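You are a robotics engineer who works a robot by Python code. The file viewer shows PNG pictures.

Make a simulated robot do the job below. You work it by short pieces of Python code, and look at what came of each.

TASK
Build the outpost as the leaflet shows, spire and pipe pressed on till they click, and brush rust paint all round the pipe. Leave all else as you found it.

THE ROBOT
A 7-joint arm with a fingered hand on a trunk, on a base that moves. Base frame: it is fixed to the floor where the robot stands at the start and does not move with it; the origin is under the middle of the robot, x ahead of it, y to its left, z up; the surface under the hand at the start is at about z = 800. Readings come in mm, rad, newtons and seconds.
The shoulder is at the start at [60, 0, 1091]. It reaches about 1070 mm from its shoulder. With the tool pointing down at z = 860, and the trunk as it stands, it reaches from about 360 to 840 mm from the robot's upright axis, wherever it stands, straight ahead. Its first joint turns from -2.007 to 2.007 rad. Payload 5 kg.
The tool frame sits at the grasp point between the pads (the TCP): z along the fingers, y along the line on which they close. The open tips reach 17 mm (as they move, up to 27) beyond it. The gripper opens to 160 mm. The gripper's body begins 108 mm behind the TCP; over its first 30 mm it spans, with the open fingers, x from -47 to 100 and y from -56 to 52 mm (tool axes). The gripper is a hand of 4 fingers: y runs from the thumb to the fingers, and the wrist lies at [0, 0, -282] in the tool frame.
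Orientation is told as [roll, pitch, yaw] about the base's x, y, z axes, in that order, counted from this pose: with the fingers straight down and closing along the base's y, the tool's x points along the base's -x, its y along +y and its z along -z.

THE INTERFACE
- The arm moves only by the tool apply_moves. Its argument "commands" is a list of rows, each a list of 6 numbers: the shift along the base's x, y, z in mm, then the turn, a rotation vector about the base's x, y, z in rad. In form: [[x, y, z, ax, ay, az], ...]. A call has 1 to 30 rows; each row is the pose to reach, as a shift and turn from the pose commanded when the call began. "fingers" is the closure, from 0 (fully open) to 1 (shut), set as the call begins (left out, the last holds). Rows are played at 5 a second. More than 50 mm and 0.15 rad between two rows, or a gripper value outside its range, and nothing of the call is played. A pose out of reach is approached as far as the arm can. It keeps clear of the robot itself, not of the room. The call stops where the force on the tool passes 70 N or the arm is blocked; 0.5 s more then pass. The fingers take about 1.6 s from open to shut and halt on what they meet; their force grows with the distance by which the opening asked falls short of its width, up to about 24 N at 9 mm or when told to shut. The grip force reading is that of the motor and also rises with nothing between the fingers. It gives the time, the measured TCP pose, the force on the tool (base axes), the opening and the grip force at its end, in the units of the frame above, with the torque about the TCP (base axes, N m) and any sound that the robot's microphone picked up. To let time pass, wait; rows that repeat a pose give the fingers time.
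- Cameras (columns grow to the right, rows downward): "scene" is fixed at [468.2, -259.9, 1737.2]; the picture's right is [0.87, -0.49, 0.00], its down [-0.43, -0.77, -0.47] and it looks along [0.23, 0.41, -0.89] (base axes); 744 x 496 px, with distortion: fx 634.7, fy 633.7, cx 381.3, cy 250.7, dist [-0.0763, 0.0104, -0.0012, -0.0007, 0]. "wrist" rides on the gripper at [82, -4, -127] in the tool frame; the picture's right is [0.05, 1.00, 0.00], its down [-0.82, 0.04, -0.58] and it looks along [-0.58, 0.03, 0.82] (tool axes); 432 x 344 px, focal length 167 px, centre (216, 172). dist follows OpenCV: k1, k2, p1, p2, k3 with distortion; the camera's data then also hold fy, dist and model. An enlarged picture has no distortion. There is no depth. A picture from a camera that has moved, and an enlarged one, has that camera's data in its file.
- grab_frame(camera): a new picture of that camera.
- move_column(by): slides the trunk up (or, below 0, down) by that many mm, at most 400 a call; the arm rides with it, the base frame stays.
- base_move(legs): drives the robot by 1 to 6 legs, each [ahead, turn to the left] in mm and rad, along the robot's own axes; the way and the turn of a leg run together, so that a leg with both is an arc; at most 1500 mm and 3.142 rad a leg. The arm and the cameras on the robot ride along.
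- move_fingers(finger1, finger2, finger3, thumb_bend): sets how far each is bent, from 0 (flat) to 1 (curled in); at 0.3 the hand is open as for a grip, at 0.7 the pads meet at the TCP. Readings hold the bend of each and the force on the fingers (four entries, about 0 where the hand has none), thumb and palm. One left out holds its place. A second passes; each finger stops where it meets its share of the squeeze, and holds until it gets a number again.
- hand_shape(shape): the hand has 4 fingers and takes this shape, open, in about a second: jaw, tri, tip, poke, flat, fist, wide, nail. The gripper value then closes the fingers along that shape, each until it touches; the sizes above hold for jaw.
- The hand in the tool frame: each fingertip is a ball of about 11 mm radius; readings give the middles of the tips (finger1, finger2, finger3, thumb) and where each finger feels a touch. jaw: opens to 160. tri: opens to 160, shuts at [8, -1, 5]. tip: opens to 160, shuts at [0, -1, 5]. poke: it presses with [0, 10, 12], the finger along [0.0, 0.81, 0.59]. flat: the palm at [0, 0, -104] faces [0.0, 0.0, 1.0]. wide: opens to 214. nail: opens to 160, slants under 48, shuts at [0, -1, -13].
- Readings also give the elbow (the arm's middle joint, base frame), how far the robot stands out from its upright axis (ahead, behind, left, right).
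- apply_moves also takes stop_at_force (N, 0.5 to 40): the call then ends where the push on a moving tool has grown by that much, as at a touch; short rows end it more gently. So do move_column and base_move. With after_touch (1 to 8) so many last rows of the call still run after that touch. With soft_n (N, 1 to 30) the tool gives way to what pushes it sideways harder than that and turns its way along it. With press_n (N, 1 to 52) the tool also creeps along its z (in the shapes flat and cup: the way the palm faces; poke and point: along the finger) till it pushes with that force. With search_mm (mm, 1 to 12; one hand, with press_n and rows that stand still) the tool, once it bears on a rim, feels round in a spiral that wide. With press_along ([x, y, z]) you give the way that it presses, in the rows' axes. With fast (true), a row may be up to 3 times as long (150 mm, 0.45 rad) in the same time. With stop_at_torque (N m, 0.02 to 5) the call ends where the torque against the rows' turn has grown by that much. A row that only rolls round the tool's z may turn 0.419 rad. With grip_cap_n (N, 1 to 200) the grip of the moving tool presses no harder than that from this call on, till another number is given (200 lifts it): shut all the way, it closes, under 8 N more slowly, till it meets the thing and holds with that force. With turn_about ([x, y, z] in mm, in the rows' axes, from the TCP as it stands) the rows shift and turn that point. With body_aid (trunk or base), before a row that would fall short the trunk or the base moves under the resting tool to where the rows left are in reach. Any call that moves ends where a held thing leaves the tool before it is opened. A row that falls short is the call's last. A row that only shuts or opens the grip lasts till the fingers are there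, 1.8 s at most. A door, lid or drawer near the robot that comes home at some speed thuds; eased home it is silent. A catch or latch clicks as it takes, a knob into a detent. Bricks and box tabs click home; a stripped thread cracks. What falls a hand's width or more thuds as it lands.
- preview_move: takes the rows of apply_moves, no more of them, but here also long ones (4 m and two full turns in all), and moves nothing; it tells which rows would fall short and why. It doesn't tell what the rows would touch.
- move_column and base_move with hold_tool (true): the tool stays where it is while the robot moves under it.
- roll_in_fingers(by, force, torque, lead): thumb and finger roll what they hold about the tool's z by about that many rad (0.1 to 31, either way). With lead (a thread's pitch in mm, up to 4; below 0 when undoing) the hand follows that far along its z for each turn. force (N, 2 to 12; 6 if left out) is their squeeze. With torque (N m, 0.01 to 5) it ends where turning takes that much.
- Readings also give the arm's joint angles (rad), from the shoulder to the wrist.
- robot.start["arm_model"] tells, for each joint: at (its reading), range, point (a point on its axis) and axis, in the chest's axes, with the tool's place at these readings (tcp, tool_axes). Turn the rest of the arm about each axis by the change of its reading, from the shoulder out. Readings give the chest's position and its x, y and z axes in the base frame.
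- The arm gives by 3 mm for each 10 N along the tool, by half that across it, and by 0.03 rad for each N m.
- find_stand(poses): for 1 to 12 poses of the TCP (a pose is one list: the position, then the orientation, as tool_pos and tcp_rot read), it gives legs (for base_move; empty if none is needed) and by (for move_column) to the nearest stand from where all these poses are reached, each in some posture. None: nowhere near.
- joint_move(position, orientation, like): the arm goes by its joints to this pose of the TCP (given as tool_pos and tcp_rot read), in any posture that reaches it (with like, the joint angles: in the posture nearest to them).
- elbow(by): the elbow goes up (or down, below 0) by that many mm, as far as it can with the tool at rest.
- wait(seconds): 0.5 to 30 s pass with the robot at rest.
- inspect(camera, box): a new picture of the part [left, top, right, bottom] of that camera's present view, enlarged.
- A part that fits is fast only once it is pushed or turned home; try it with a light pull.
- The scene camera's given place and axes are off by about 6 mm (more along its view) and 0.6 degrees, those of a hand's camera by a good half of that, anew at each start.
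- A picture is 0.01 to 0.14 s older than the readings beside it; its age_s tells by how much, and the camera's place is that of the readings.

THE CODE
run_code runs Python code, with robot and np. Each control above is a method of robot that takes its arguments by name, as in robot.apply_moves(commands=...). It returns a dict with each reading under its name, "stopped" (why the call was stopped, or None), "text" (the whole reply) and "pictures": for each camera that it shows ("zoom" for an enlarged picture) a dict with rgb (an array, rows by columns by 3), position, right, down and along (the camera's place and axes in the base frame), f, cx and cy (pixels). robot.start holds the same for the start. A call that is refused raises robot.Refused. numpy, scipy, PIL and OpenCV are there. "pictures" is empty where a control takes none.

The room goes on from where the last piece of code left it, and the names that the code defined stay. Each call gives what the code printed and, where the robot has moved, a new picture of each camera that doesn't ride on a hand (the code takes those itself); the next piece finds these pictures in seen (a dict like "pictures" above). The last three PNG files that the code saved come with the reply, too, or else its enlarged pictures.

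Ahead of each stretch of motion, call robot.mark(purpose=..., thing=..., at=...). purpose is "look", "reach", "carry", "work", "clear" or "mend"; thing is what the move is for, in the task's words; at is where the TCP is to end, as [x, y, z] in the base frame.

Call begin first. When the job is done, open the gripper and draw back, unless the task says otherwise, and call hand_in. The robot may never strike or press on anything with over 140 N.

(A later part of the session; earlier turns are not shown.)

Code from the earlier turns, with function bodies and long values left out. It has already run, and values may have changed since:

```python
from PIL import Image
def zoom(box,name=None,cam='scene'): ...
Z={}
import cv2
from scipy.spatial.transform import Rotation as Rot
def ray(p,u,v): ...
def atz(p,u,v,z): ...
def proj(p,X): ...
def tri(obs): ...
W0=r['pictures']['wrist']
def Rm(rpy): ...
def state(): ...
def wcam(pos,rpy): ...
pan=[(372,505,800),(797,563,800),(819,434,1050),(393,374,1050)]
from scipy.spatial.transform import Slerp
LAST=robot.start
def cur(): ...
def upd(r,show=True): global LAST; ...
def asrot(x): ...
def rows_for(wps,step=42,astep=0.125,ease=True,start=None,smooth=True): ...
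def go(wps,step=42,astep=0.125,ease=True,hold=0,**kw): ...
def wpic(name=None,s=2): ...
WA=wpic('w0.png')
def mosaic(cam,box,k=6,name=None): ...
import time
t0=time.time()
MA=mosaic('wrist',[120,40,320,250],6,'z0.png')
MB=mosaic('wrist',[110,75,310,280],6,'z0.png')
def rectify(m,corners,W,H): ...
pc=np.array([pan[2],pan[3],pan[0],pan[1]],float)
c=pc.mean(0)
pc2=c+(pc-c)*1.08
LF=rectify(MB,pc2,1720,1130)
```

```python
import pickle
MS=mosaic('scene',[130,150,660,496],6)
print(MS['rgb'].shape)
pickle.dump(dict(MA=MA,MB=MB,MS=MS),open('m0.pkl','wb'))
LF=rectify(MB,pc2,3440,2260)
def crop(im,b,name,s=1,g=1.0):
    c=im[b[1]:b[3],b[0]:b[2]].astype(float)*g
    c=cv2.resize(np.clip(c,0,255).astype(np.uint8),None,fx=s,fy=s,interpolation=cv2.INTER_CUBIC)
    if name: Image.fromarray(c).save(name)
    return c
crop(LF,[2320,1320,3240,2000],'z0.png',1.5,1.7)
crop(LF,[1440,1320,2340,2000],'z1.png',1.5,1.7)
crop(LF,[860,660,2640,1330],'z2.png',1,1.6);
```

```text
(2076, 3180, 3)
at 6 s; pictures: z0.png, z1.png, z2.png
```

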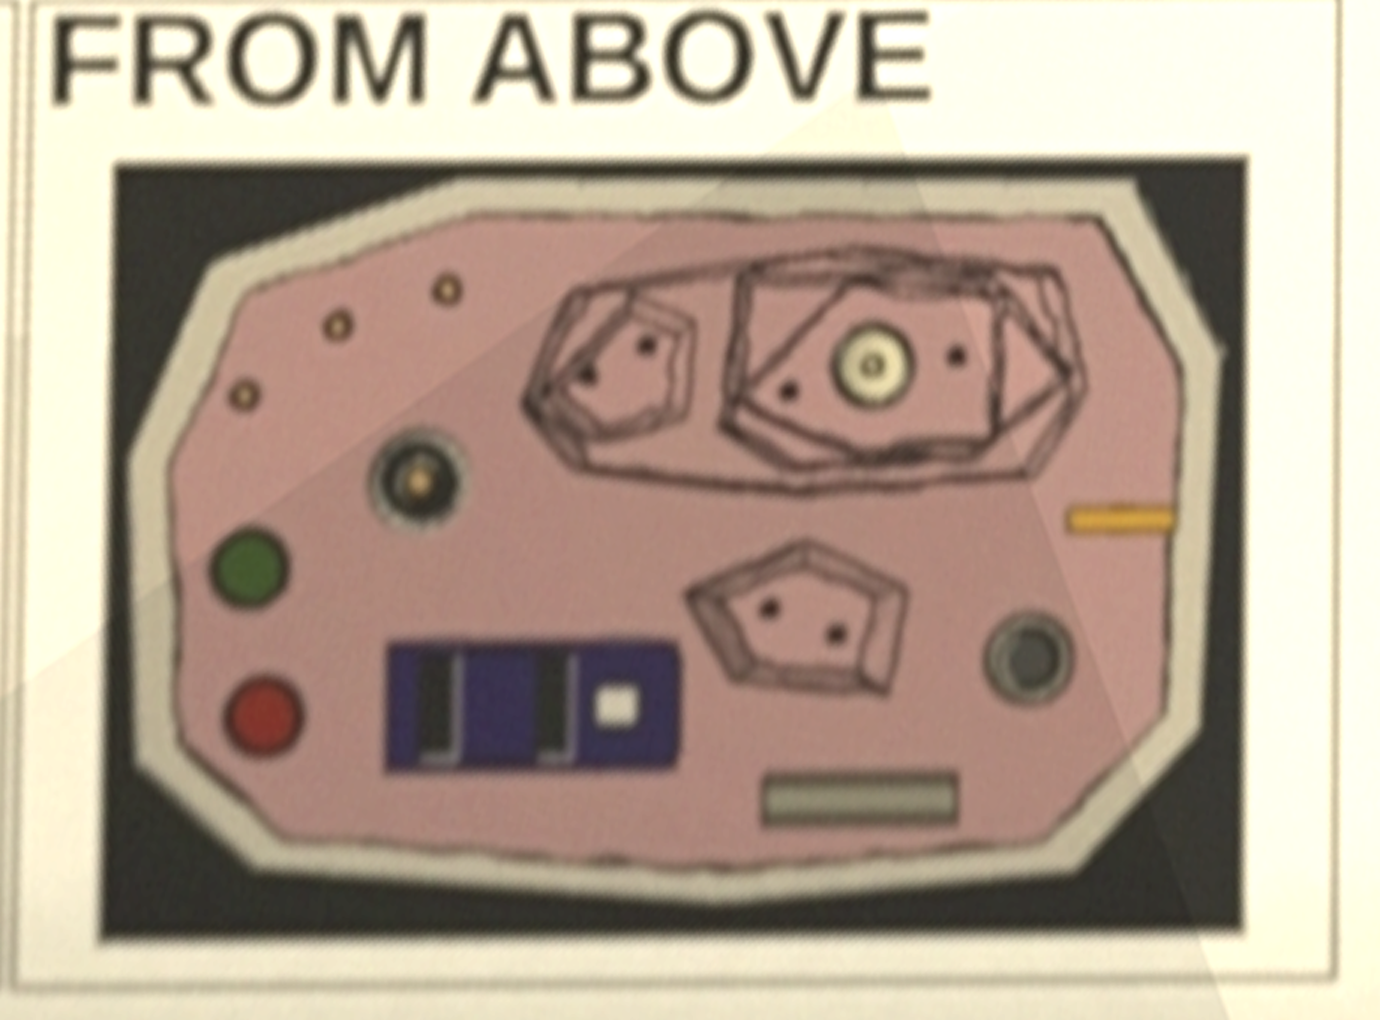

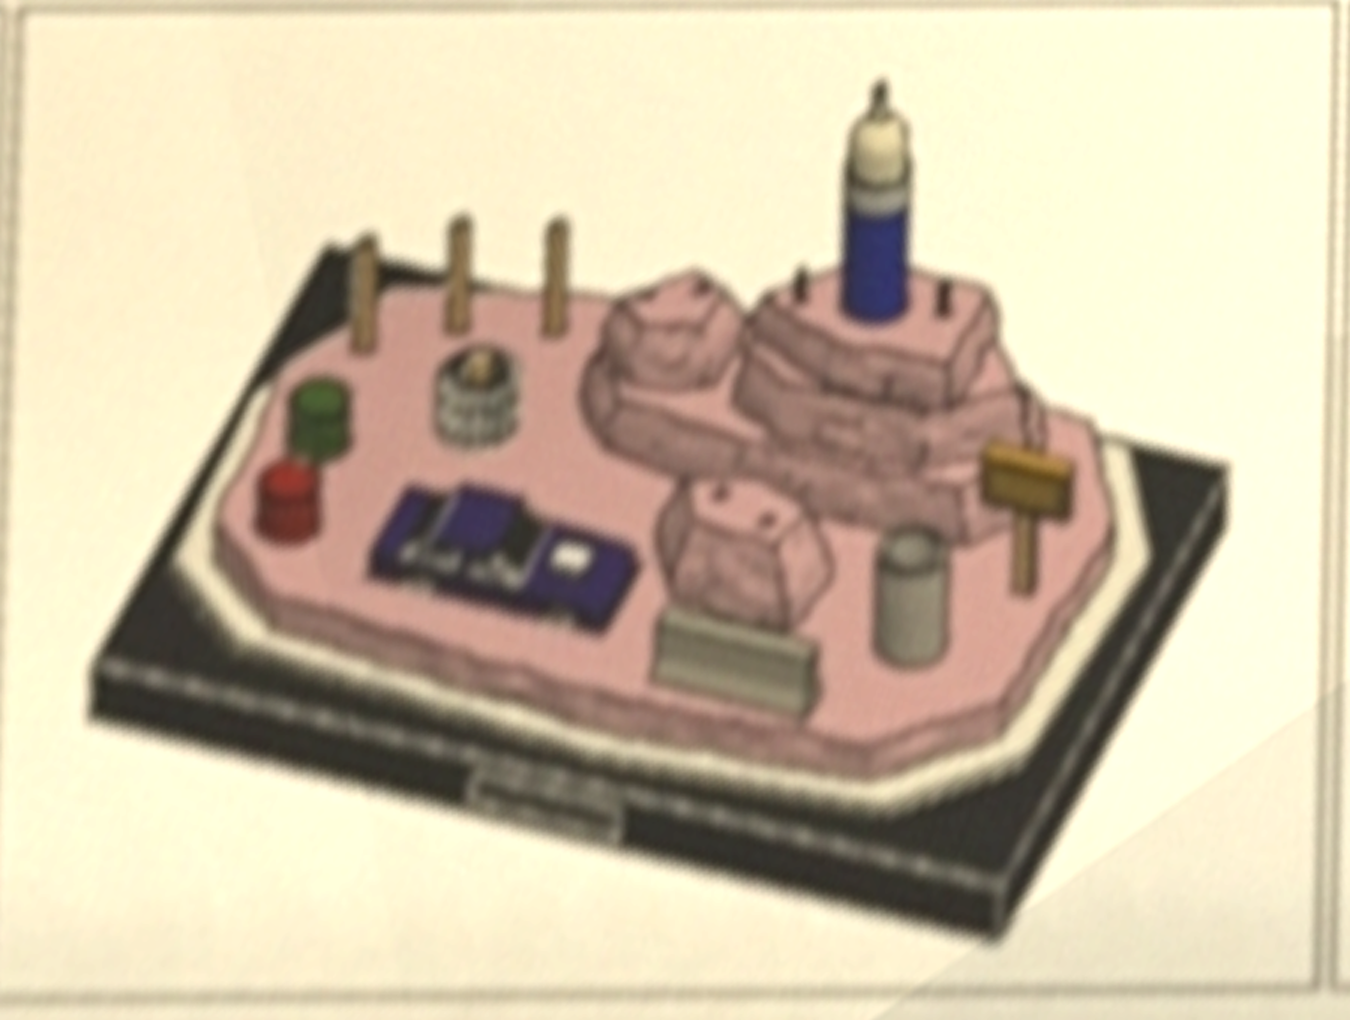

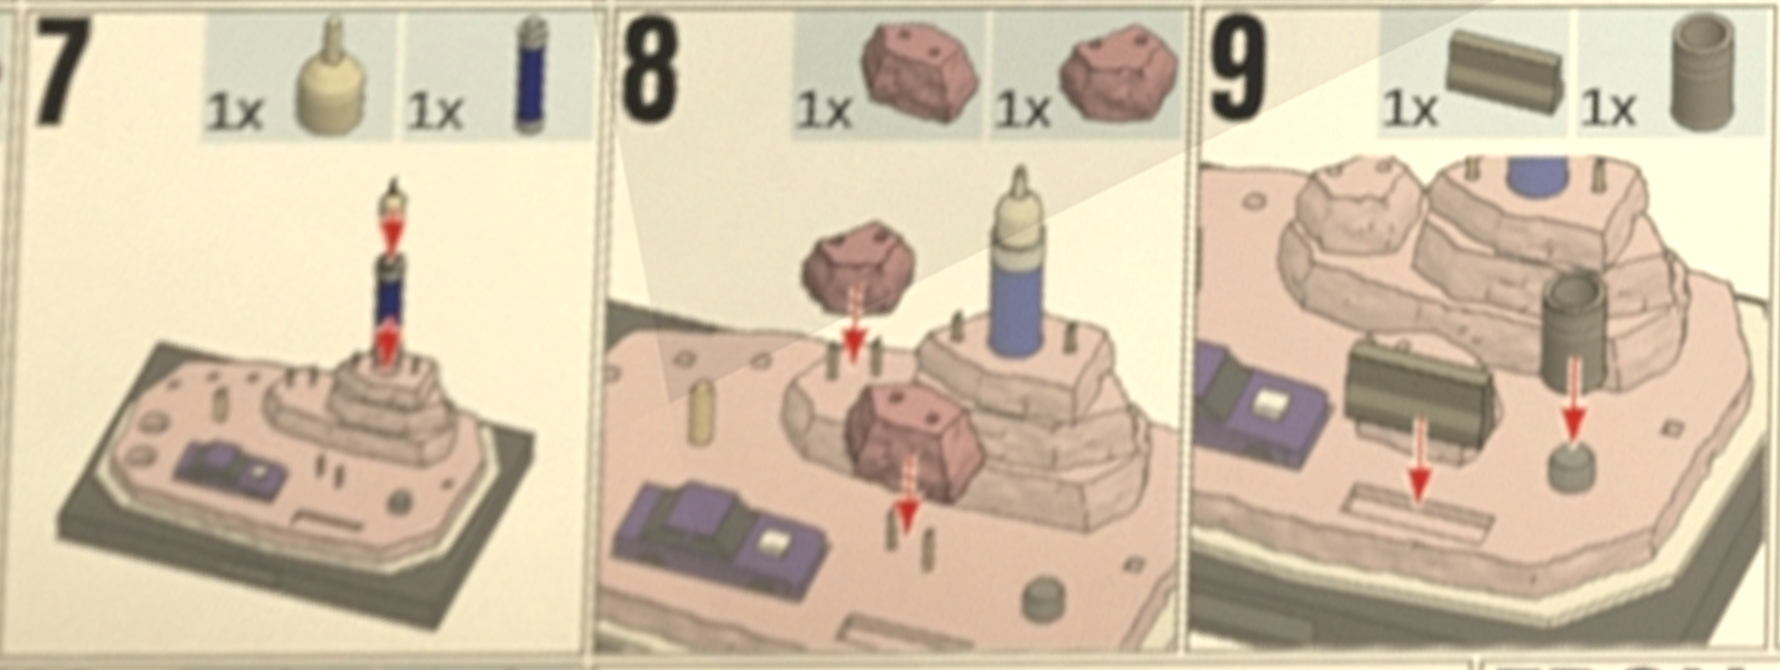

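```python
def gridcrop(m,b,name=None,s=1,g=1.0,step=50,marks=None):
    b=[int(x) for x in b]
    im=m['rgb']; H,W=im.shape[:2]
    b=[max(0,b[0]),max(0,b[1]),min(W,b[2]),min(H,b[3])]
    c=crop(im,b,None,s,g).copy()
    for x in range((b[0]//step+1)*step,b[2],step):
        X=int((x-b[0]+0.5)*s); cv2.line(c,(X,0),(X,7),(255,255,0),1); cv2.putText(c,str(x),(X-16,20),cv2.FONT_HERSHEY_SIMPLEX,0.4,(255,255,0),1)
    for y in range((b[1]//step+1)*step,b[3],step):
        Y=int((y-b[1]+0.5)*s); cv2.line(c,(0,Y),(7,Y),(255,255,0),1); cv2.putText(c,str(y),(9,Y+4),cv2.FONT_HERSHEY_SIMPLEX,0.4,(255,255,0),1)
    if marks is not None:
        for q in marks:
            X=int(round((q[0]-b[0]+0.5)*s-0.5));Y=int(round((q[1]-b[1]+0.5)*s-0.5))
            cv2.drawMarker(c,(X,Y),(0,255,255),cv2.MARKER_CROSS,9,1)
    if name: Image.fromarray(c).save(name)
    return c
gridcrop(MS,[300,400,1600,1700],'z0.png',step=100)
gridcrop(MS,[1100,100,2500,1300],'z1.png',step=100)
gridcrop(MS,[1300,1000,2900,2076],'z2.png',step=100);
```

```text
at 6 s; pictures: z0.png, z1.png, z2.png
```

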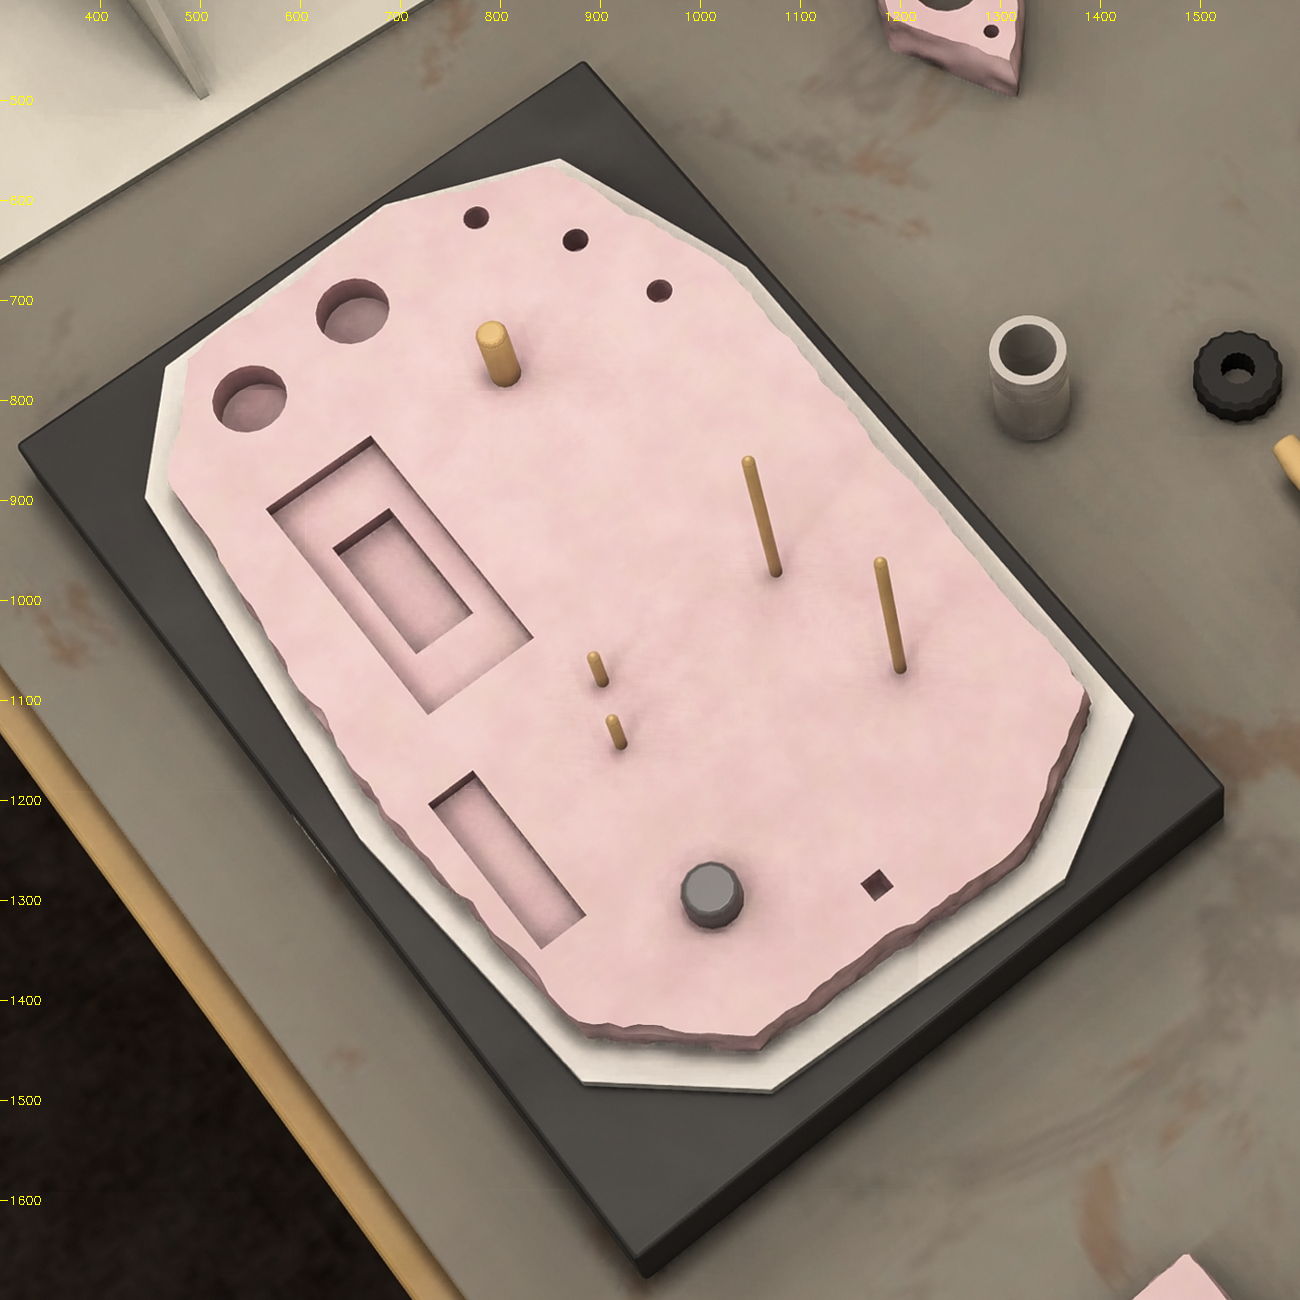

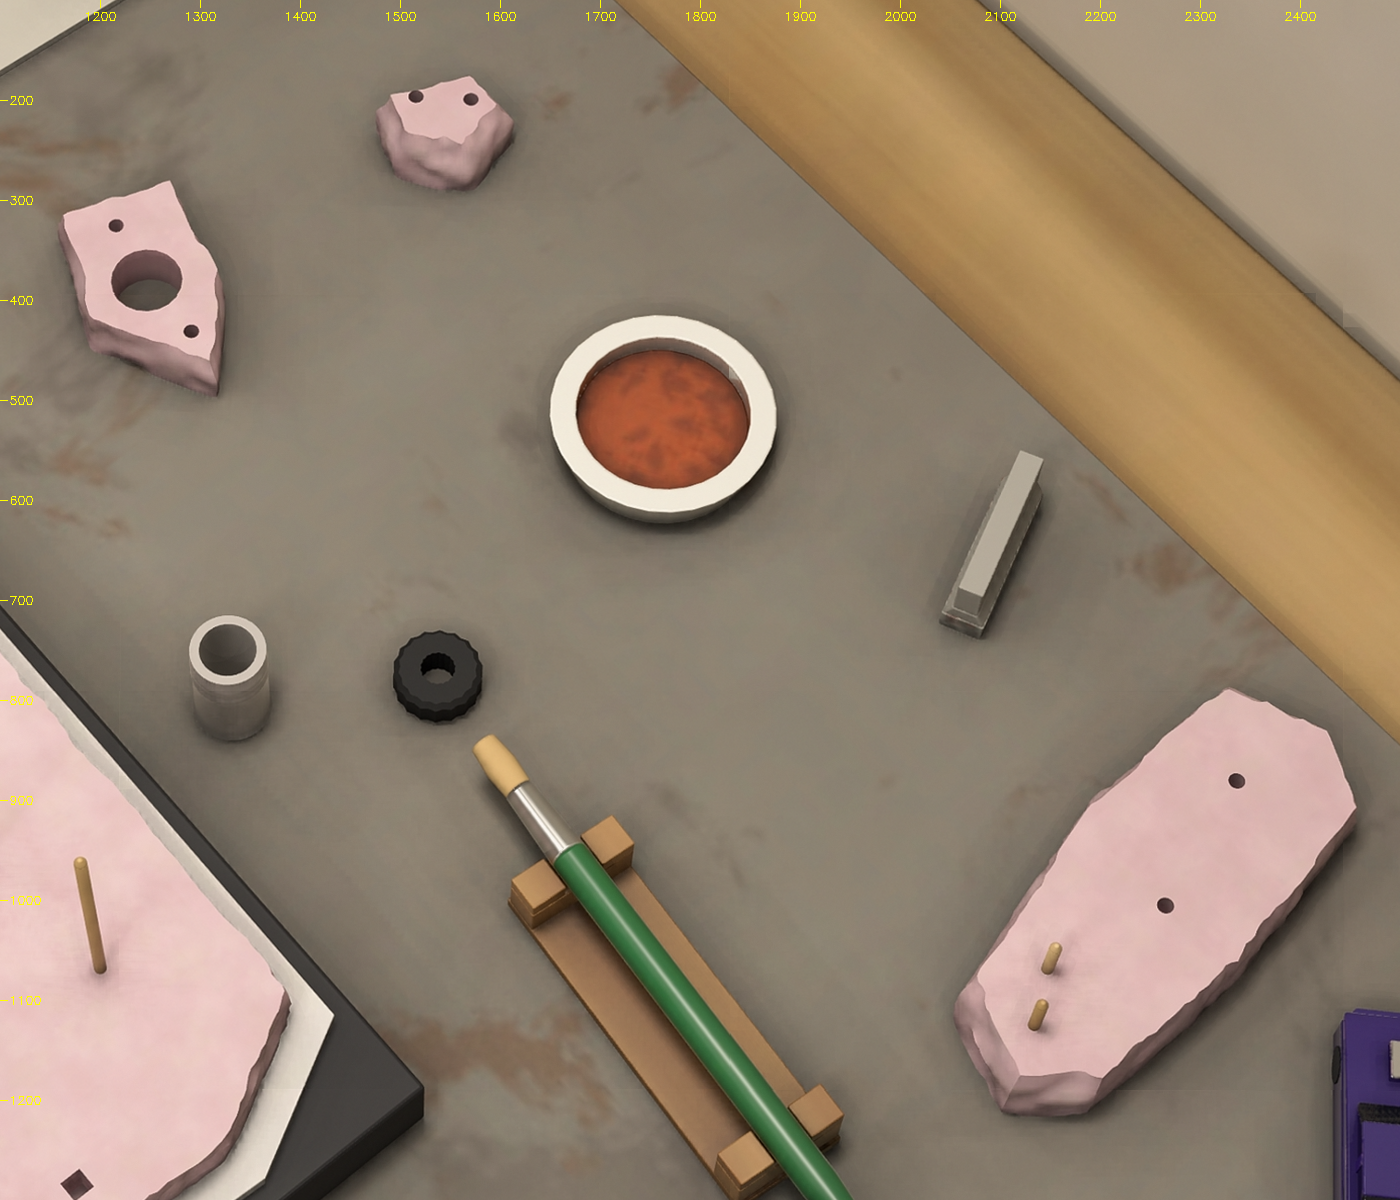

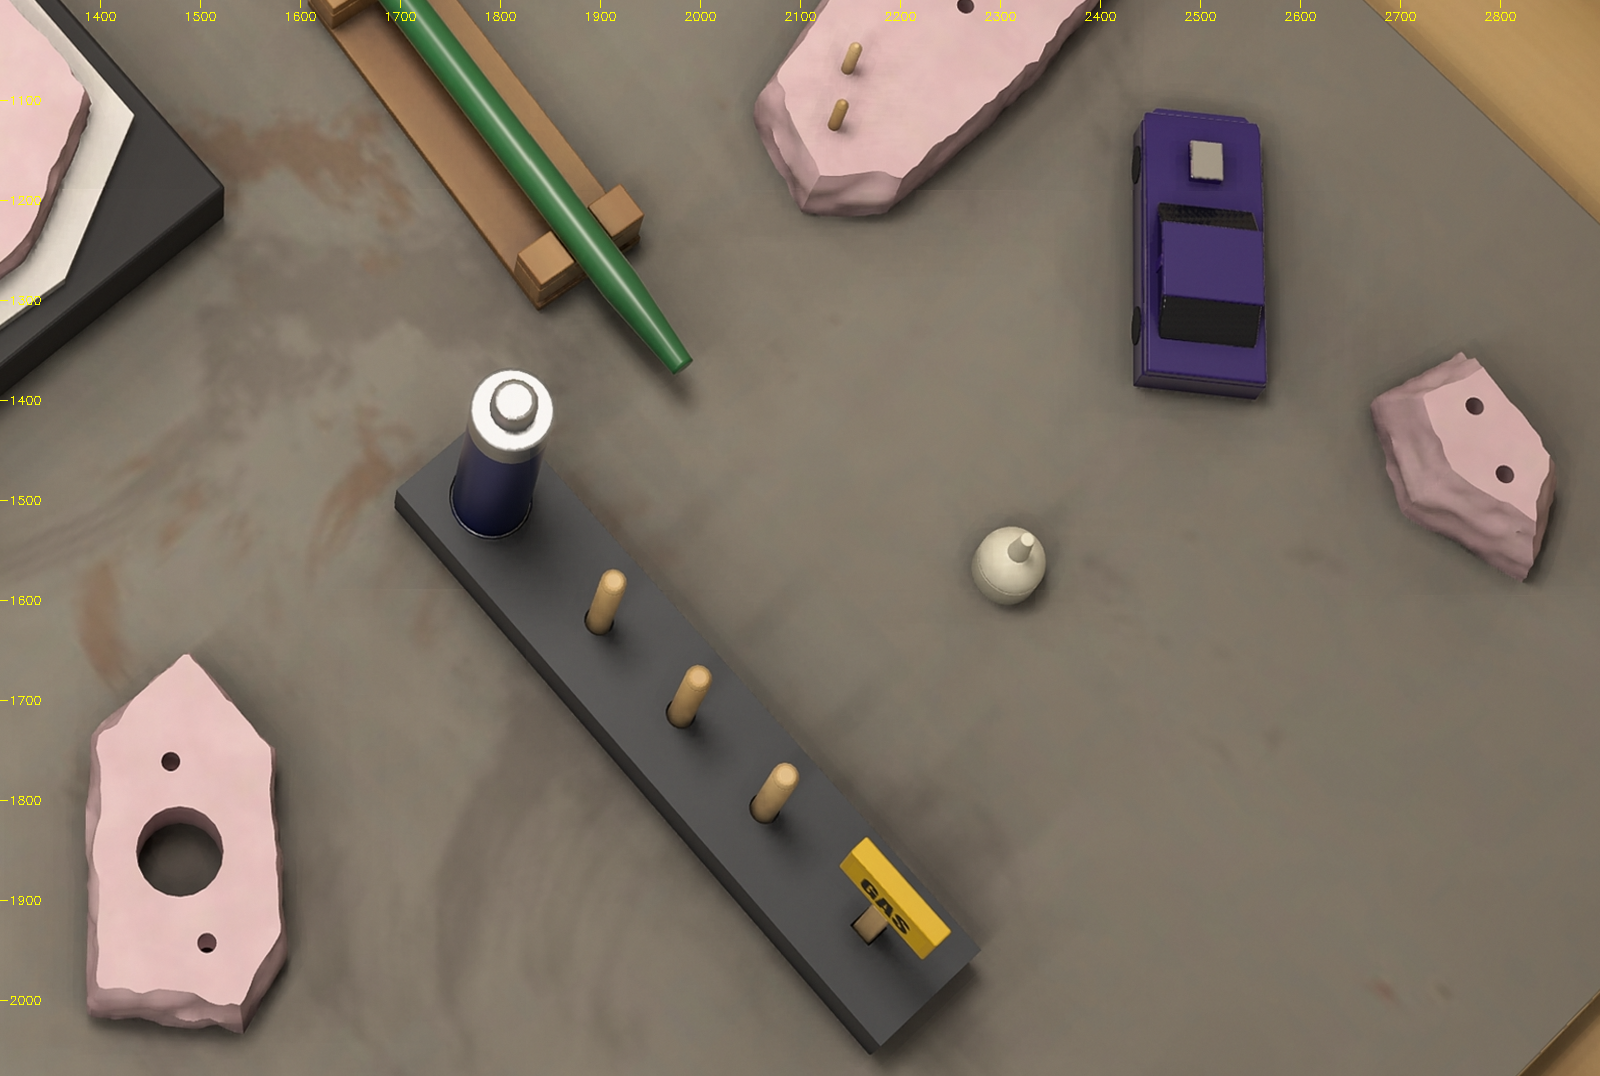

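```python
from scipy.optimize import least_squares
from scipy.ndimage import map_coordinates, gaussian_filter
def gray(m):
    if '_g' not in m: m['_g']=gaussian_filter(m['rgb'].astype(np.float32).mean(2),0.8)
    return m['_g']
def ell(m,u,v,r,sign=1,lo=0.55,hi=1.45,n=48,ret=False):
    # centre of an ellipse edge (dark inside if sign=1)
    g=gray(m); c=np.array([u,v],float)
    for it in range(3):
        pts=[]
        for a in np.linspace(0,2*np.pi,n,endpoint=False):
            rs=np.arange(r*lo,r*hi,0.2); d=np.array([np.cos(a),np.sin(a)])
            pr=map_coordinates(g,[c[1]+rs*d[1],c[0]+rs*d[0]],order=1)
            gr=gaussian_filter(np.gradient(pr),2)*sign; k=np.argmax(gr); pts.append(c+rs[k]*d)
        pts=np.array(pts,np.float32)
        for j in range(3):
            e=cv2.fitEllipse(pts); c=np.array(e[0]); th=np.radians(e[2])
            q=(pts-c)@np.array([[np.cos(th),-np.sin(th)],[np.sin(th),np.cos(th)]])
            res=np.abs(np.hypot(q[:,0]/(e[1][0]/2),q[:,1]/(e[1][1]/2))-1)*r
            keep=res<max(0.4,np.percentile(res,80)); pts=pts[keep]
    return (c,e[1]) if ret else c
V={}; OBS=[]
def addview(n,m,kind): m['kind']=kind; m['name']=n; V[n]=m; return m
addview('S0',MS,'s'); addview('A',MA,'w'); addview('B',MB,'w'); addview('W0',Z['w_a'],'w')
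def ob(vn,d,sig=1.0,r=None):
    for k,q in d.items():
        if len(q)==3:
            c=ell(V[vn],*q); 
            if np.linalg.norm(c-np.array(q[:2]))>3: print('far',vn,k,c,q)
            OBS.append((vn,k,c,0.4*sig))
        else: OBS.append((vn,k,np.array(q,float),1.0*sig))
o=lambda x,y,*r:(x+300,y+400)+r
ob('S0',dict(PL1=o(19,445),PL2=o(584,62),PL3=o(1223,787),PL4=o(640,1254),h1=o(476,217,12),h2=o(575,240,12),h3=o(659,291,12),sq=o(877,885),hg=o(352.5,311,35),hr=o(249.5,398.5,35),
 c1=o(266,510),c2=o(371,436),c3=o(534,637),c4=o(428,714),i1=o(332,549),i2=o(390,508),i3=o(473,613),i4=o(416,654),b1=o(428,804),b2=o(473,770),b3=o(586,915),b4=o(541,949),
 L1t=o(748,462),L2t=o(880,563),L1b=o(776,571),L2b=o(900,667),s1t=o(593,657),s2t=o(612,719),s1b=o(602,681),s2b=o(621,744),Tt=o(491,333),Pt=o(711,889),
 w1=o(146,497),w2=o(165,367),w3=o(386,205),w4=o(559,159),w7=o(1066,878),w8=o(772,1089),w9=o(583,1082)))
o=lambda x,y,*r:(x+1100,y+100)+r
ob('S0',dict(A1=o(116,225,7),A2=o(191,331,7),A0=o(146,280,33),B1=o(416,96,7),B2=o(471,99,7),pipe=o(228,650,27),E1=o(1237,781,8),E2=o(1165,905,8),e1t=o(1055,948),e2t=o(1042,1005),tyre1=o(438,667),dish=o(663,413),bar1=o(1021,451),bar2=o(1043,460),bar3=o(979,596),bar4=o(958,587),brt=o(485,744)))
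o=lambda x,y,*r:(x+1300,y+1000)+r
ob('S0',dict(D1=o(171,761,9),D2=o(207,943,9),D0=o(180,851,44),C1=o(1474,406,9),C2=o(1505,474,9),spt=o(1027,540),p1t=o(614,580),p2t=o(699,677),p3t=o(786,774),bre=o(682,367),scoop=o(1206,160),twt=o(513,400),R1=o(396,491),R2=o(875,1045)))
ob('A',dict(PL2=(1113,479),PL3=(512,807),PL4=(229,478),h1=(997,416,10),h2=(952,491,9),h3=(891,549,9),sq=(446,657),hg=(947,310,31),hr=(892,215,33),
 c1=(788,232),c2=(831,325),c3=(640,449),c4=(591,369),i1=(747,286),i2=(770,333),i3=(672,398),i4=(646,354),b1=(521,368),b2=(543,402),b3=(432,478),b4=(410,447),
 L1t=(676,699),L2t=(586,773),L1b=(663,612),L2b=(585,680),s1t=(601,513),s2t=(552,524),s1b=(600,497),s2b=(553,508),Tt=(871,455),Pt=(437,571),w1=(838,96),w2=(959,115),w3=(1046,321),w4=(1036,464),w7=(460,735),w8=(334,571),w9=(336,454),
 A2=(1030,728,4.5),pipe=(790,751,16),E1=(628,1108),E2=(573,1079),e1t=(548,1059),e2t=(521,1051),dish=(887,935),D1=(202,750,4.5),D2=(112,757,4.5),D0=(156,749,20),C1=(383,1190),C2=(357,1192),spt=(323,1073),p1t=(274,973),p2t=(231,996),p3t=(189,1017),bre=(410,967),scoop=(497,1130),twt=(314,1009),brt=(710,848),tyre1=(767,821)))
gridcrop(MB,[140,830,640,1190],'z0.png',2.5)
gridcrop(Z['w_a'],[0,0,432,344],'z1.png',3)
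gridcrop(MA,[60,800,860,1230],'z2.png',2);
```

```text
at 6 s; pictures: z0.png, z1.png, z2.png
```

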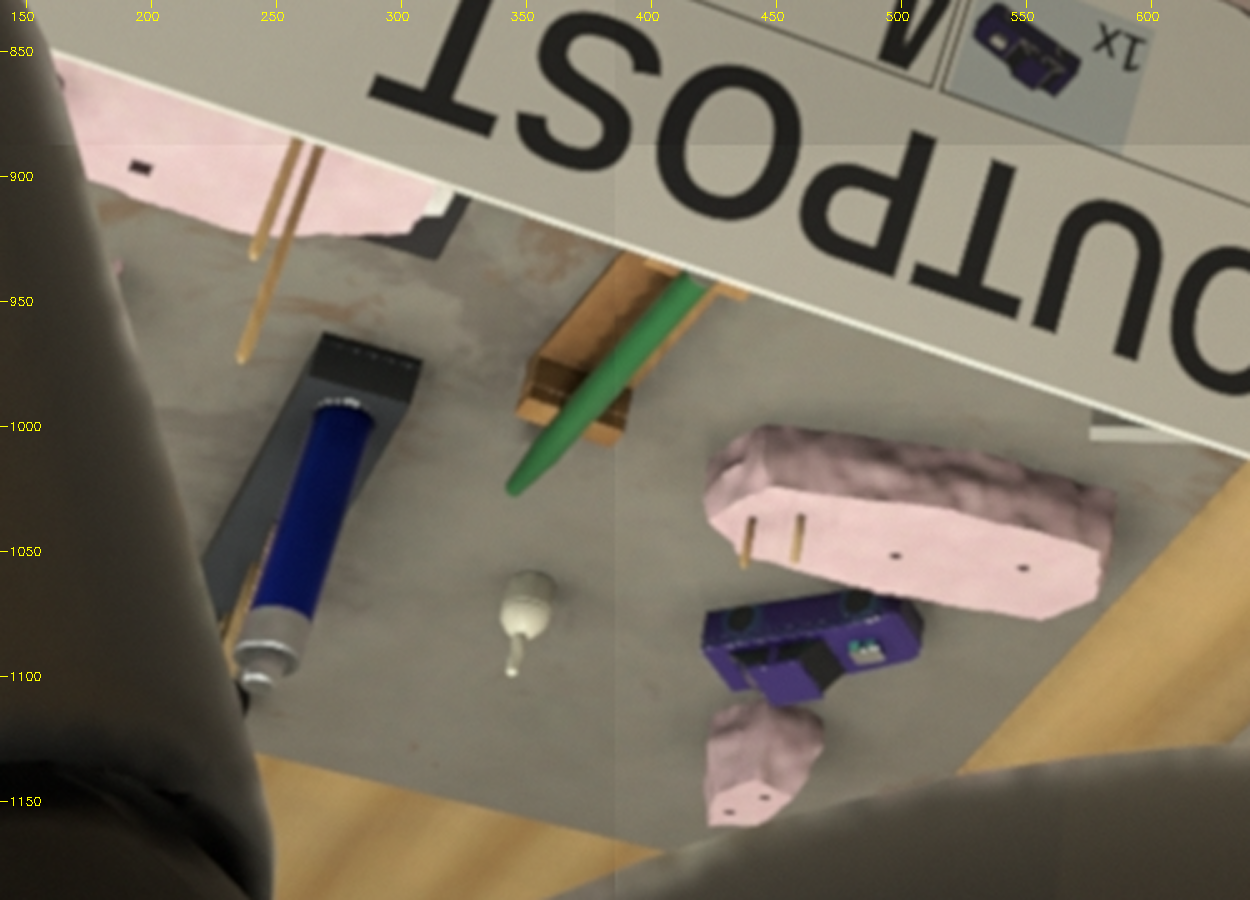

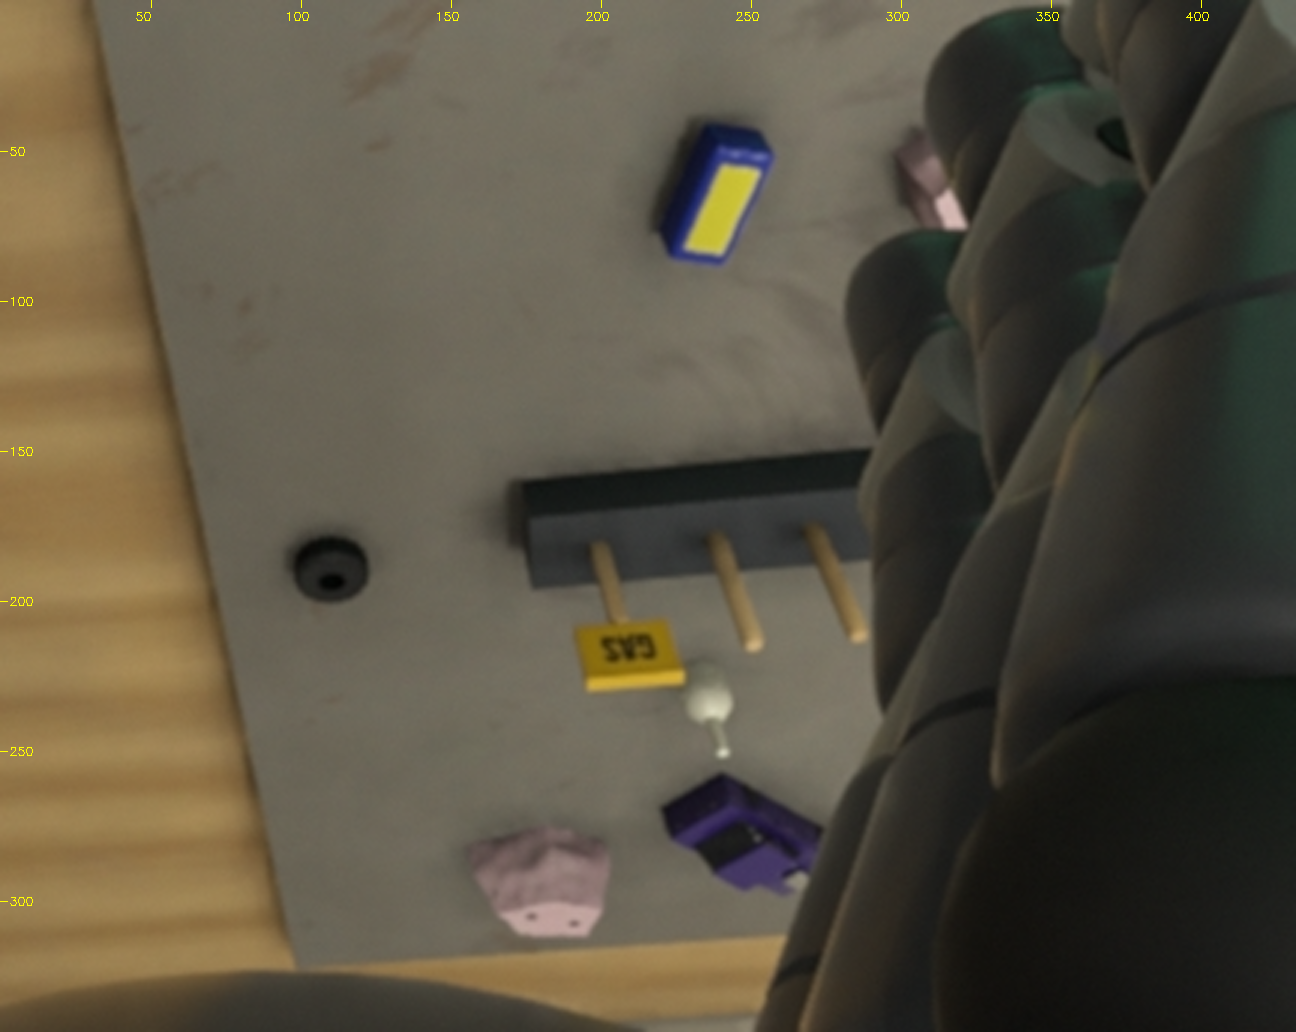

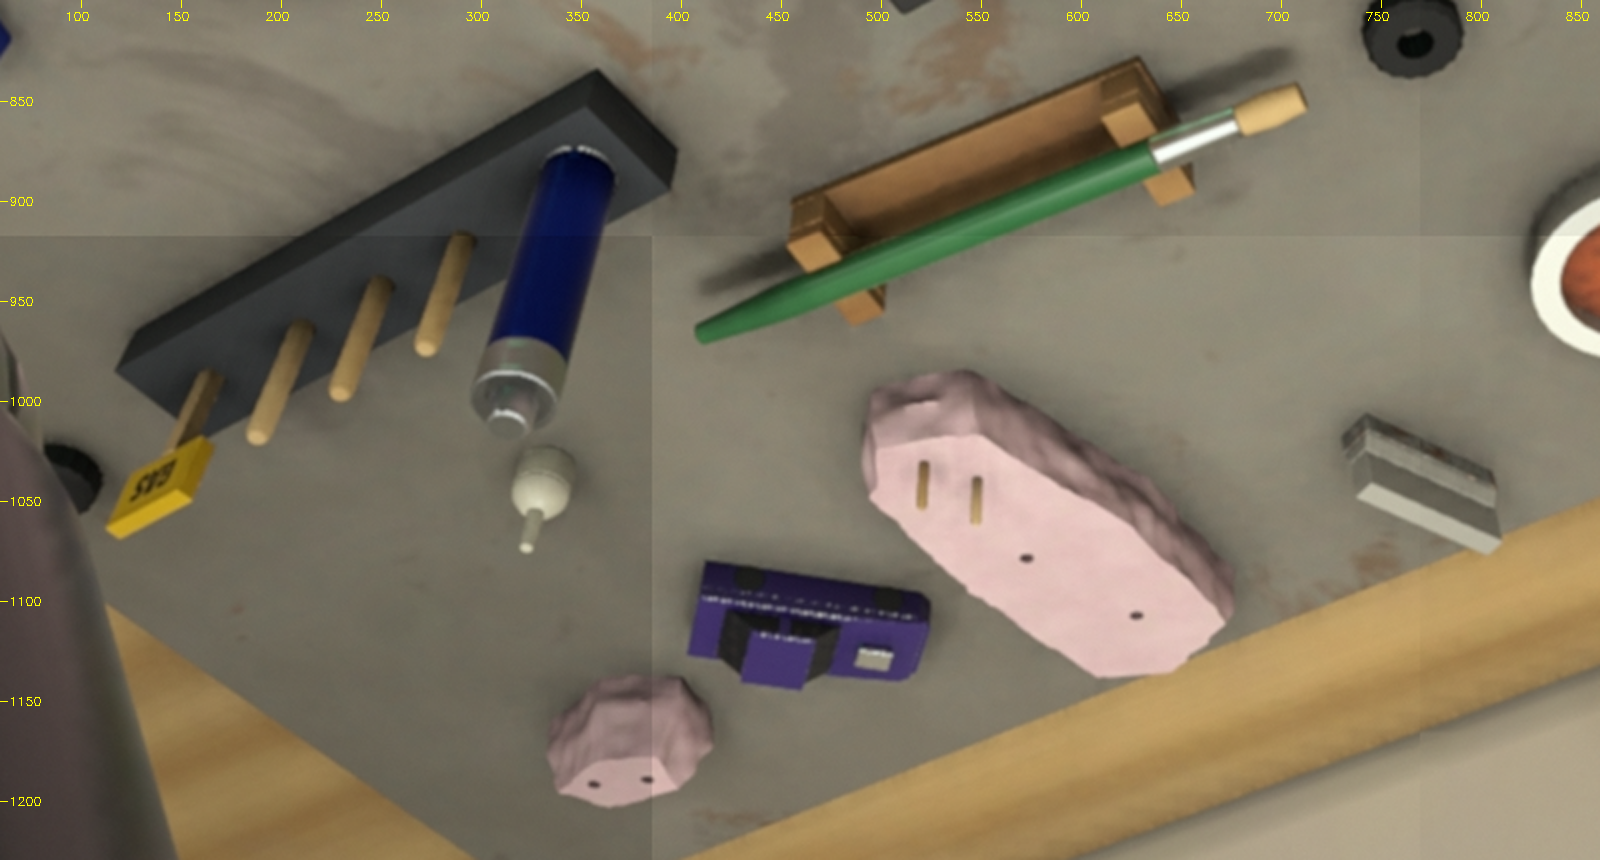

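```python
def cc(b,s): return lambda x,y,*r:((x+0.5)/s-0.5+b[0],(y+0.5)/s-0.5+b[1])+tuple(q/s if i==0 else q for i,q in enumerate(r))
o=cc([140,830],2.5)
ob('B',dict(sq=o(141,168),PL3=o(438,261),E1=o(1023,568),E2=o(896,556),C1=o(765,798),C2=o(729,812),spt=o(512,672),e1t=o(795,560),e2t=o(744,565),twt=o(257,685),bre=o(514,490),L1t=o(243,358),L2t=o(254,256)))
o=cc([0,0],3)
ob('W0',dict(C1=o(574,923),C2=o(532,916),spt=o(723,753),p3t=o(753,646),p2t=o(858,636),R2=o(529,514),mat2=o(297,967),tyre2=o(332,582),y1=o(720,164),y2=o(761,167),y3=o(720,255),y4=o(683,251)),sig=0.6)
o=cc([60,800],2)
ob('A',dict(R1=o(590,106),R2=o(116,371),bar1=o(1488,554),bar2=o(1502,541),bar3=o(1370,483),bar4=o(1357,496),mat2=(334,1254)))
OBS[:]=[x for x in OBS if x[1] not in ('bar1','bar2','bar3','bar4')]
PLANES={'top':['h1','h2','h3','sq','hg','hr','c1','c2','c3','c4','b1','b2','b3','b4','L1b','L2b','s1b','s2b'],'pl':['PL1','PL2','PL3','PL4'],'wh':['w1','w2','w3','w4','w7','w8','w9'],'in':['i1','i2','i3','i4'],'E':['E1','E2'],'Dz':['D0','D1','D2'],'Cz':['C1','C2'],'Az':['A0','A1','A2'],'Bz':['B1','B2']}
CAL={'s':np.zeros(6),'w':np.zeros(6)}; PV={}; PTS={}; KNOWN={}
def camR(m): 
    R=np.array([m['right'],m['down'],m['along']],float).T
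    U,_,Vt=np.linalg.svd(R); return U@Vt
def corr(m,cal=None,pv=None,kind=None):
    kind=kind or m['kind']
    cal=CAL[kind] if cal is None else cal
    if pv is None: pv=PV.get(m.get('name'),np.zeros(6))
    R=camR(m); p=np.array(m['position'],float)+R@cal[:3]+pv[:3]
    R=Rot.from_rotvec(pv[3:]).as_matrix()@R@Rot.from_rotvec(cal[3:]).as_matrix()
    return dict(position=p,right=R[:,0],down=R[:,1],along=R[:,2],f=m['f'],cx=m['cx'],cy=m['cy'])
EXTRA=[]
def bundle(verbose=True):
    cnt={}
    for vn,k,q,s in OBS: cnt.setdefault(k,[]).append((vn,q))
    inpl={k:pl for pl,ks in PLANES.items() for k in ks}
    names=[k for k in cnt if len(cnt[k])>=2 or k in KNOWN]
    wv=[n for n in V if V[n]['kind']=='w']
    X0=[]
    for k in names:
        if k in PTS: X0.append(PTS[k])
        elif k in KNOWN: X0.append(KNOWN[k][0])
        else: X0.append(tri([(corr(V[vn]),*q) for vn,q in cnt[k]])[0])
    idx={k:i for i,k in enumerate(names)}
    x0=np.r_[CAL['s'],CAL['w'],np.concatenate([PV.get(n,np.zeros(6)) for n in wv]),np.ravel(X0)]
    obs=[x for x in OBS if x[1] in idx]
    byv={n:[x for x in obs if x[0]==n] for n in V}
    arr={n:(np.array([idx[x[1]] for x in byv[n]],int),np.array([x[2] for x in byv[n]]),np.array([x[3] for x in byv[n]])) for n in V if byv[n]}
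    nv=12+6*len(wv)
    def fun(x,split=False):
        cs,cw=x[:6],x[6:12]; P=x[nv:].reshape(-1,3); res=[]; det={}
        for n in arr:
            m=V[n]; pv=x[12+6*wv.index(n):18+6*wv.index(n)] if n in wv else np.zeros(6)
            c=corr(m,cs if m['kind']=='s' else cw,pv)
            ii,q,s=arr[n]; Y=P[ii]-c['position']; z=Y@c['along']
            e=np.c_[c['cx']+c['f']*(Y@c['right'])/z,c['cy']+c['f']*(Y@c['down'])/z]-q
            det[n]=e; res.append((e/s[:,None]).ravel())
        if split: return det
        res.append(cs/np.array([4,4,7,.008,.008,.008])); res.append(cw/np.array([2.5,2.5,3.5,.005,.005,.005]))
        res.append((x[12:nv].reshape(-1,6)/np.array([.4,.4,.4,.0012,.0012,.0012])).ravel())
        for pl,ks in PLANES.items():
            zz=np.array([P[idx[k],2] for k in ks if k in idx])
            if len(zz)>1: res.append((zz-zz.mean())/0.15)
        for k,(X,s) in KNOWN.items():
            if k in idx: res.append((P[idx[k]]-X)/s)
        for fn in EXTRA: res.append(fn(cs,cw))
        return np.concatenate(res)
    sol=least_squares(fun,x0,loss='soft_l1',f_scale=2,x_scale='jac')
    x=sol.x; CAL['s']=x[:6];CAL['w']=x[6:12]
    for i,n in enumerate(wv): PV[n]=x[12+6*i:18+6*i]
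    for k in names: PTS[k]=x[nv:].reshape(-1,3)[idx[k]]
    cov=np.linalg.pinv(sol.jac.T@sol.jac); sd=np.sqrt(np.diag(cov))
    if verbose:
        print('cal s',x[:3],x[3:6]*1000,'+-',sd[:3],sd[3:6]*1000); print('cal w',x[6:9],x[9:12]*1000,'+-',sd[6:9],sd[9:12]*1000)
        det=fun(x,True)
        for n in det:
            e=np.linalg.norm(det[n],axis=1); print(n,'rms %.2f'%np.sqrt((e**2).mean()),[(byv[n][i][1],round(float(e[i]),1)) for i in np.where(e>2.0)[0]],(PV[n][:3],PV[n][3:]*1000) if n in PV else '')
    return {k:sd[nv:].reshape(-1,3)[idx[k]] for k in names}
sd=bundle()
for k in PTS: print(k,PTS[k],sd[k])
```

```text
cal s [3.4 5.  1.8] [ 5.4  1.6 -0.3] +- [2.4 2.5 3.5] [2.1 2.3 2.3]
cal w [ 0.8  1.2 -0.6] [ 4.8 -1.2 -0.2] +- [2.1 2.4 2.9] [2.2 1.9 2.2]
S0 rms 0.55 [] 
A rms 1.19 [('PL4', 2.5), ('L1t', 5.3), ('L2t', 4.4), ('twt', 2.0), ('R1', 2.0)] (array([ 0.3, -0.2,  0.1]), array([-0.1,  0.1,  0.2]))
B rms 14.58 [('L1t', 39.1), ('L2t', 35.0)] (array([-0.1,  0.1, -0. ]), array([-0. , -0.1, -0.3]))
W0 rms 0.47 [] (array([-0.1,  0.1, -0.1]), array([-0. ,  0.2,  0.1]))
PL2 [578.9 274.4 833.6] [2.2 2.3 3.1]
PL3 [629.    8.2 833.6] [2.  1.9 3.1]
PL4 [453.8 -24.6 833.6] [2.3 2.1 3.1]
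h1 [532.  233.8 852.8] [2.2 2.2 3. ]
h2 [551.8 215.1 852.8] [2.2 2.1 3. ]
h3 [564.5 191.  852.8] [2.1 2.1 3. ]
sq [541.4  21.6 852.8] [2.1 2.  3. ]
hg [492.9 224.5 852.8] [2.3 2.2 3. ]
hr [460.2 214.3 852.8] [2.3 2.3 3. ]
c1 [452.  183.8 852.8] [2.4 2.2 3. ]
c2 [483.  189.6 852.8] [2.3 2.2 3. ]
c3 [496.2 119.5 852.8] [2.2 2.1 3. ]
c4 [465.4 113.9 852.8] [2.3 2.2 3. ]
i1 [462.3 168.4 847.5] [2.3 2.2 3. ]
i2 [479.2 171.5 847.5] [2.3 2.2 3. ]
i3 [485.8 135.2 847.5] [2.3 2.1 3. ]
i4 [469.2 132.  847.5] [2.3 2.2 3. ]
b1 [456.1  92.8 852.8] [2.3 2.2 3. ]
b2 [469.   95.2 852.8] [2.3 2.1 3. ]
b3 [477.4  49.  852.8] [2.3 2.1 3. ]
b4 [464.7  46.8 852.8] [2.3 2.1 3. ]
L1t [555.6 105.1 921.5] [2.  2.  3.1]
L2t [571.9  68.9 916.6] [2.  2.  3.1]
L1b [556.2 106.  852.8] [2.1 2.  3. ]
L2b [571.5  68.1 852.9] [2.1 2.  3. ]
s1t [506.1 100.7 869.1] [2.2 2.1 3. ]
s2t [503.2  84.  869.3] [2.2 2.1 3. ]
s1b [506.  100.7 852.8] [2.2 2.1 3. ]
s2b [503.2  83.8 852.8] [2.2 2.1 3. ]
Tt [520.  188.9 875.6] [2.2 2.2 3.1]
Pt [505.9  37.3 860.8] [2.2 2.1 3. ]
w1 [426.2 209.5 837.9] [2.4 2.3 3. ]
w2 [444.6 241.7 837.9] [2.4 2.4 3. ]
w3 [513.5 257.8 837.9] [2.3 2.3 3. ]
w4 [560.  247.8 837.9] [2.2 2.2 3. ]
w7 [583.4   5.3 837.9] [2. 2. 3.]
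w8 [498.1  -6.1 837.9] [2.2 2.1 3. ]
w9 [459.8  17.4 837.9] [2.3 2.1 3. ]
A2 [682.  232.4 826.6] [2.  2.  3.1]
pipe [641.2 133.  844.6] [1.9 2.  3.1]
E1 [853.6 -21.8 830.9] [1.6 1.7 3.2]
E2 [817.8 -41.3 830.9] [1.7 1.8 3.2]
e1t [781.9 -40.8 844.7] [1.7 1.8 3.2]
e2t [770.6 -51.8 845. ] [1.7 1.8 3.2]
tyre1 [692.2 111.9 820.3] [1.9 1.9 3.2]
dish [783.5 147.6 823.4] [1.8 1.9 3.3]
brt [689.7  82.9 829.4] [1.9 1.9 3.2]
D1 [ 550.3 -106.   830.7] [2.1 2.  3. ]
D2 [ 538.  -145.   830.7] [2.1 2.1 3. ]
D0 [ 542.4 -124.6  830.7] [2.1 2.  3. ]
C1 [ 862.9 -187.9  836.9] [1.7 1.8 3.3]
C2 [ 858.9 -204.5  836.9] [1.7 1.8 3.3]
spt [ 749.6 -162.1  840.5] [1.8 1.9 3.2]
p1t [ 655.  -126.2  863.7] [1.9 1.9 3.1]
p2t [ 660. -154.  864.] [1.9 1.9 3.1]
p3t [ 665.2 -181.5  864.1] [1.9 1.9 3.1]
bre [704.2 -85.3 830. ] [1.8 1.9 3.2]
scoop [ 848.1 -104.2  826.8] [1.7 1.8 3.4]
twt [647.4 -88.6 907.1] [1.9 1.9 3.1]
R1 [629.  -76.3 825.6] [2.  1.9 3.2]
R2 [ 658.6 -237.3  826.2] [2.  2.  3.2]
mat2 [ 951.2 -281.9  811.2] [2.3 1.9 3.5]
at 6 s; pictures: none, as the robot has not moved
```

```python
for i,x in enumerate(OBS):
    if x[0]=='B' and x[1] in('L1t','L2t'): OBS[i]=(x[0],'L2t' if x[1]=='L1t' else 'L1t',x[2],x[3])
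sd=bundle()
print({k:PTS[k] for k in ('L1t','L2t','L1b','L2b','mat2','C1','E1')})
cw0=corr(W0,kind='w'); cwa=corr(WA,kind='w')
n=np.array([np.cos(0.185),np.sin(0.185),0])
for z in (0,100,200,300,400): print('shelf',z,atz(cw0,540/3,272/3,z),atz(cw0,1290/3,158/3,z),atz(cw0,540/3,272/3,z)@n)
for z in (600,650,700,750): print('apron',z,atz(cw0,490/3,318/3,z)@n)
print('top edge',atz(cw0,335/3,413/3,808),atz(cw0,1290/3,307/3,808),atz(cw0,335/3,413/3,808)@n,atz(cw0,1290/3,307/3,808)@n)
for z in (150,200,250,300): print('base rim',z,[np.linalg.norm(atz(cw0,u/3,v/3,z)[:2]).round() for u,v in ((900,142),(760,60),(1100,45))],[np.linalg.norm(atz(cwa,u/2,v/2,z)[:2]).round() for u,v in ((310,104),(170,15),(415,30))])
poses=[[861,-196,835,0,0,0],[840,-115,835,0,0,0],[845,70,835,0,0,0],[550,610,840,0,0,0],[465,70,870,0,0,0],[363,310,840,0,0,0],[861,-196,930,0,0,0]]
print(robot.find_stand(poses=poses)['text'])
print('red',atz(corr(MB),797,162,833))
```

```text
cal s [3.5 5.7 2.4] [6.2 2.  0.2] +- [2.4 2.4 3.5] [2.1 2.2 2.2]
cal w [ 0.6  1.8 -0.1] [ 5.1 -0.8  0.4] +- [2.1 2.4 2.9] [2.2 1.9 2.1]
S0 rms 0.50 [] 
A rms 0.83 [('PL4', 2.5), ('R1', 2.0)] (array([ 0.4, -0.2,  0.2]), array([-0.1,  0.3,  0. ]))
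B rms 0.86 [] (array([-0.2,  0.1, -0.1]), array([-0.2, -0.4, -0.2]))
W0 rms 0.51 [] (array([-0.2,  0.1, -0.1]), array([-0. ,  0.4,  0.2]))
{'L1t': array([556.5, 105.5, 919.5]), 'L2t': array([571.9,  67.8, 919.4]), 'L1b': array([556.7, 105.7, 853.1]), 'L2b': array([572. ,  67.8, 853.1]), 'mat2': array([ 951.2, -282. ,  811.2]), 'C1': array([ 863.1, -188. ,  836.9]), 'E1': array([853.9, -22.1, 831. ])}
shelf 0 [ 535.4 -552.3    0. ] [276.9 817.2   0. ] 424.7104366814949
shelf 100 [ 518.5 -533.4  100. ] [283.2 713.2 100. ] 411.54689774562877
shelf 200 [ 501.6 -514.6  200. ] [289.5 609.2 200. ] 398.3833588097625
shelf 300 [ 484.7 -495.7  300. ] [295.7 505.1 300. ] 385.2198198738963
shelf 400 [ 467.7 -476.8  400. ] [302.  401.1 400. ] 372.0562809380302
apron 600 379.29542425040296
apron 650 369.4511078330312
apron 700 359.6067914156594
apron 750 349.7624749982877
top edge [ 489.9 -539.8  808. ] [394.9  31.8 808. ] 382.2775985808652 394.0353491838663
base rim 150 [np.float64(301.0), np.float64(286.0), np.float64(339.0)] [np.float64(303.0), np.float64(346.0), np.float64(289.0)]
base rim 200 [np.float64(301.0), np.float64(296.0), np.float64(316.0)] [np.float64(302.0), np.float64(323.0), np.float64(294.0)]
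base rim 250 [np.float64(303.0), np.float64(307.0), np.float64(296.0)] [np.float64(301.0), np.float64(302.0), np.float64(300.0)]
base rim 300 [np.float64(306.0), np.float64(317.0), np.float64(278.0)] [np.float64(302.0), np.float64(283.0), np.float64(306.0)]
legs: None
by: None
red [539.8 590.5 833. ]
at 6 s; pictures: scene
```

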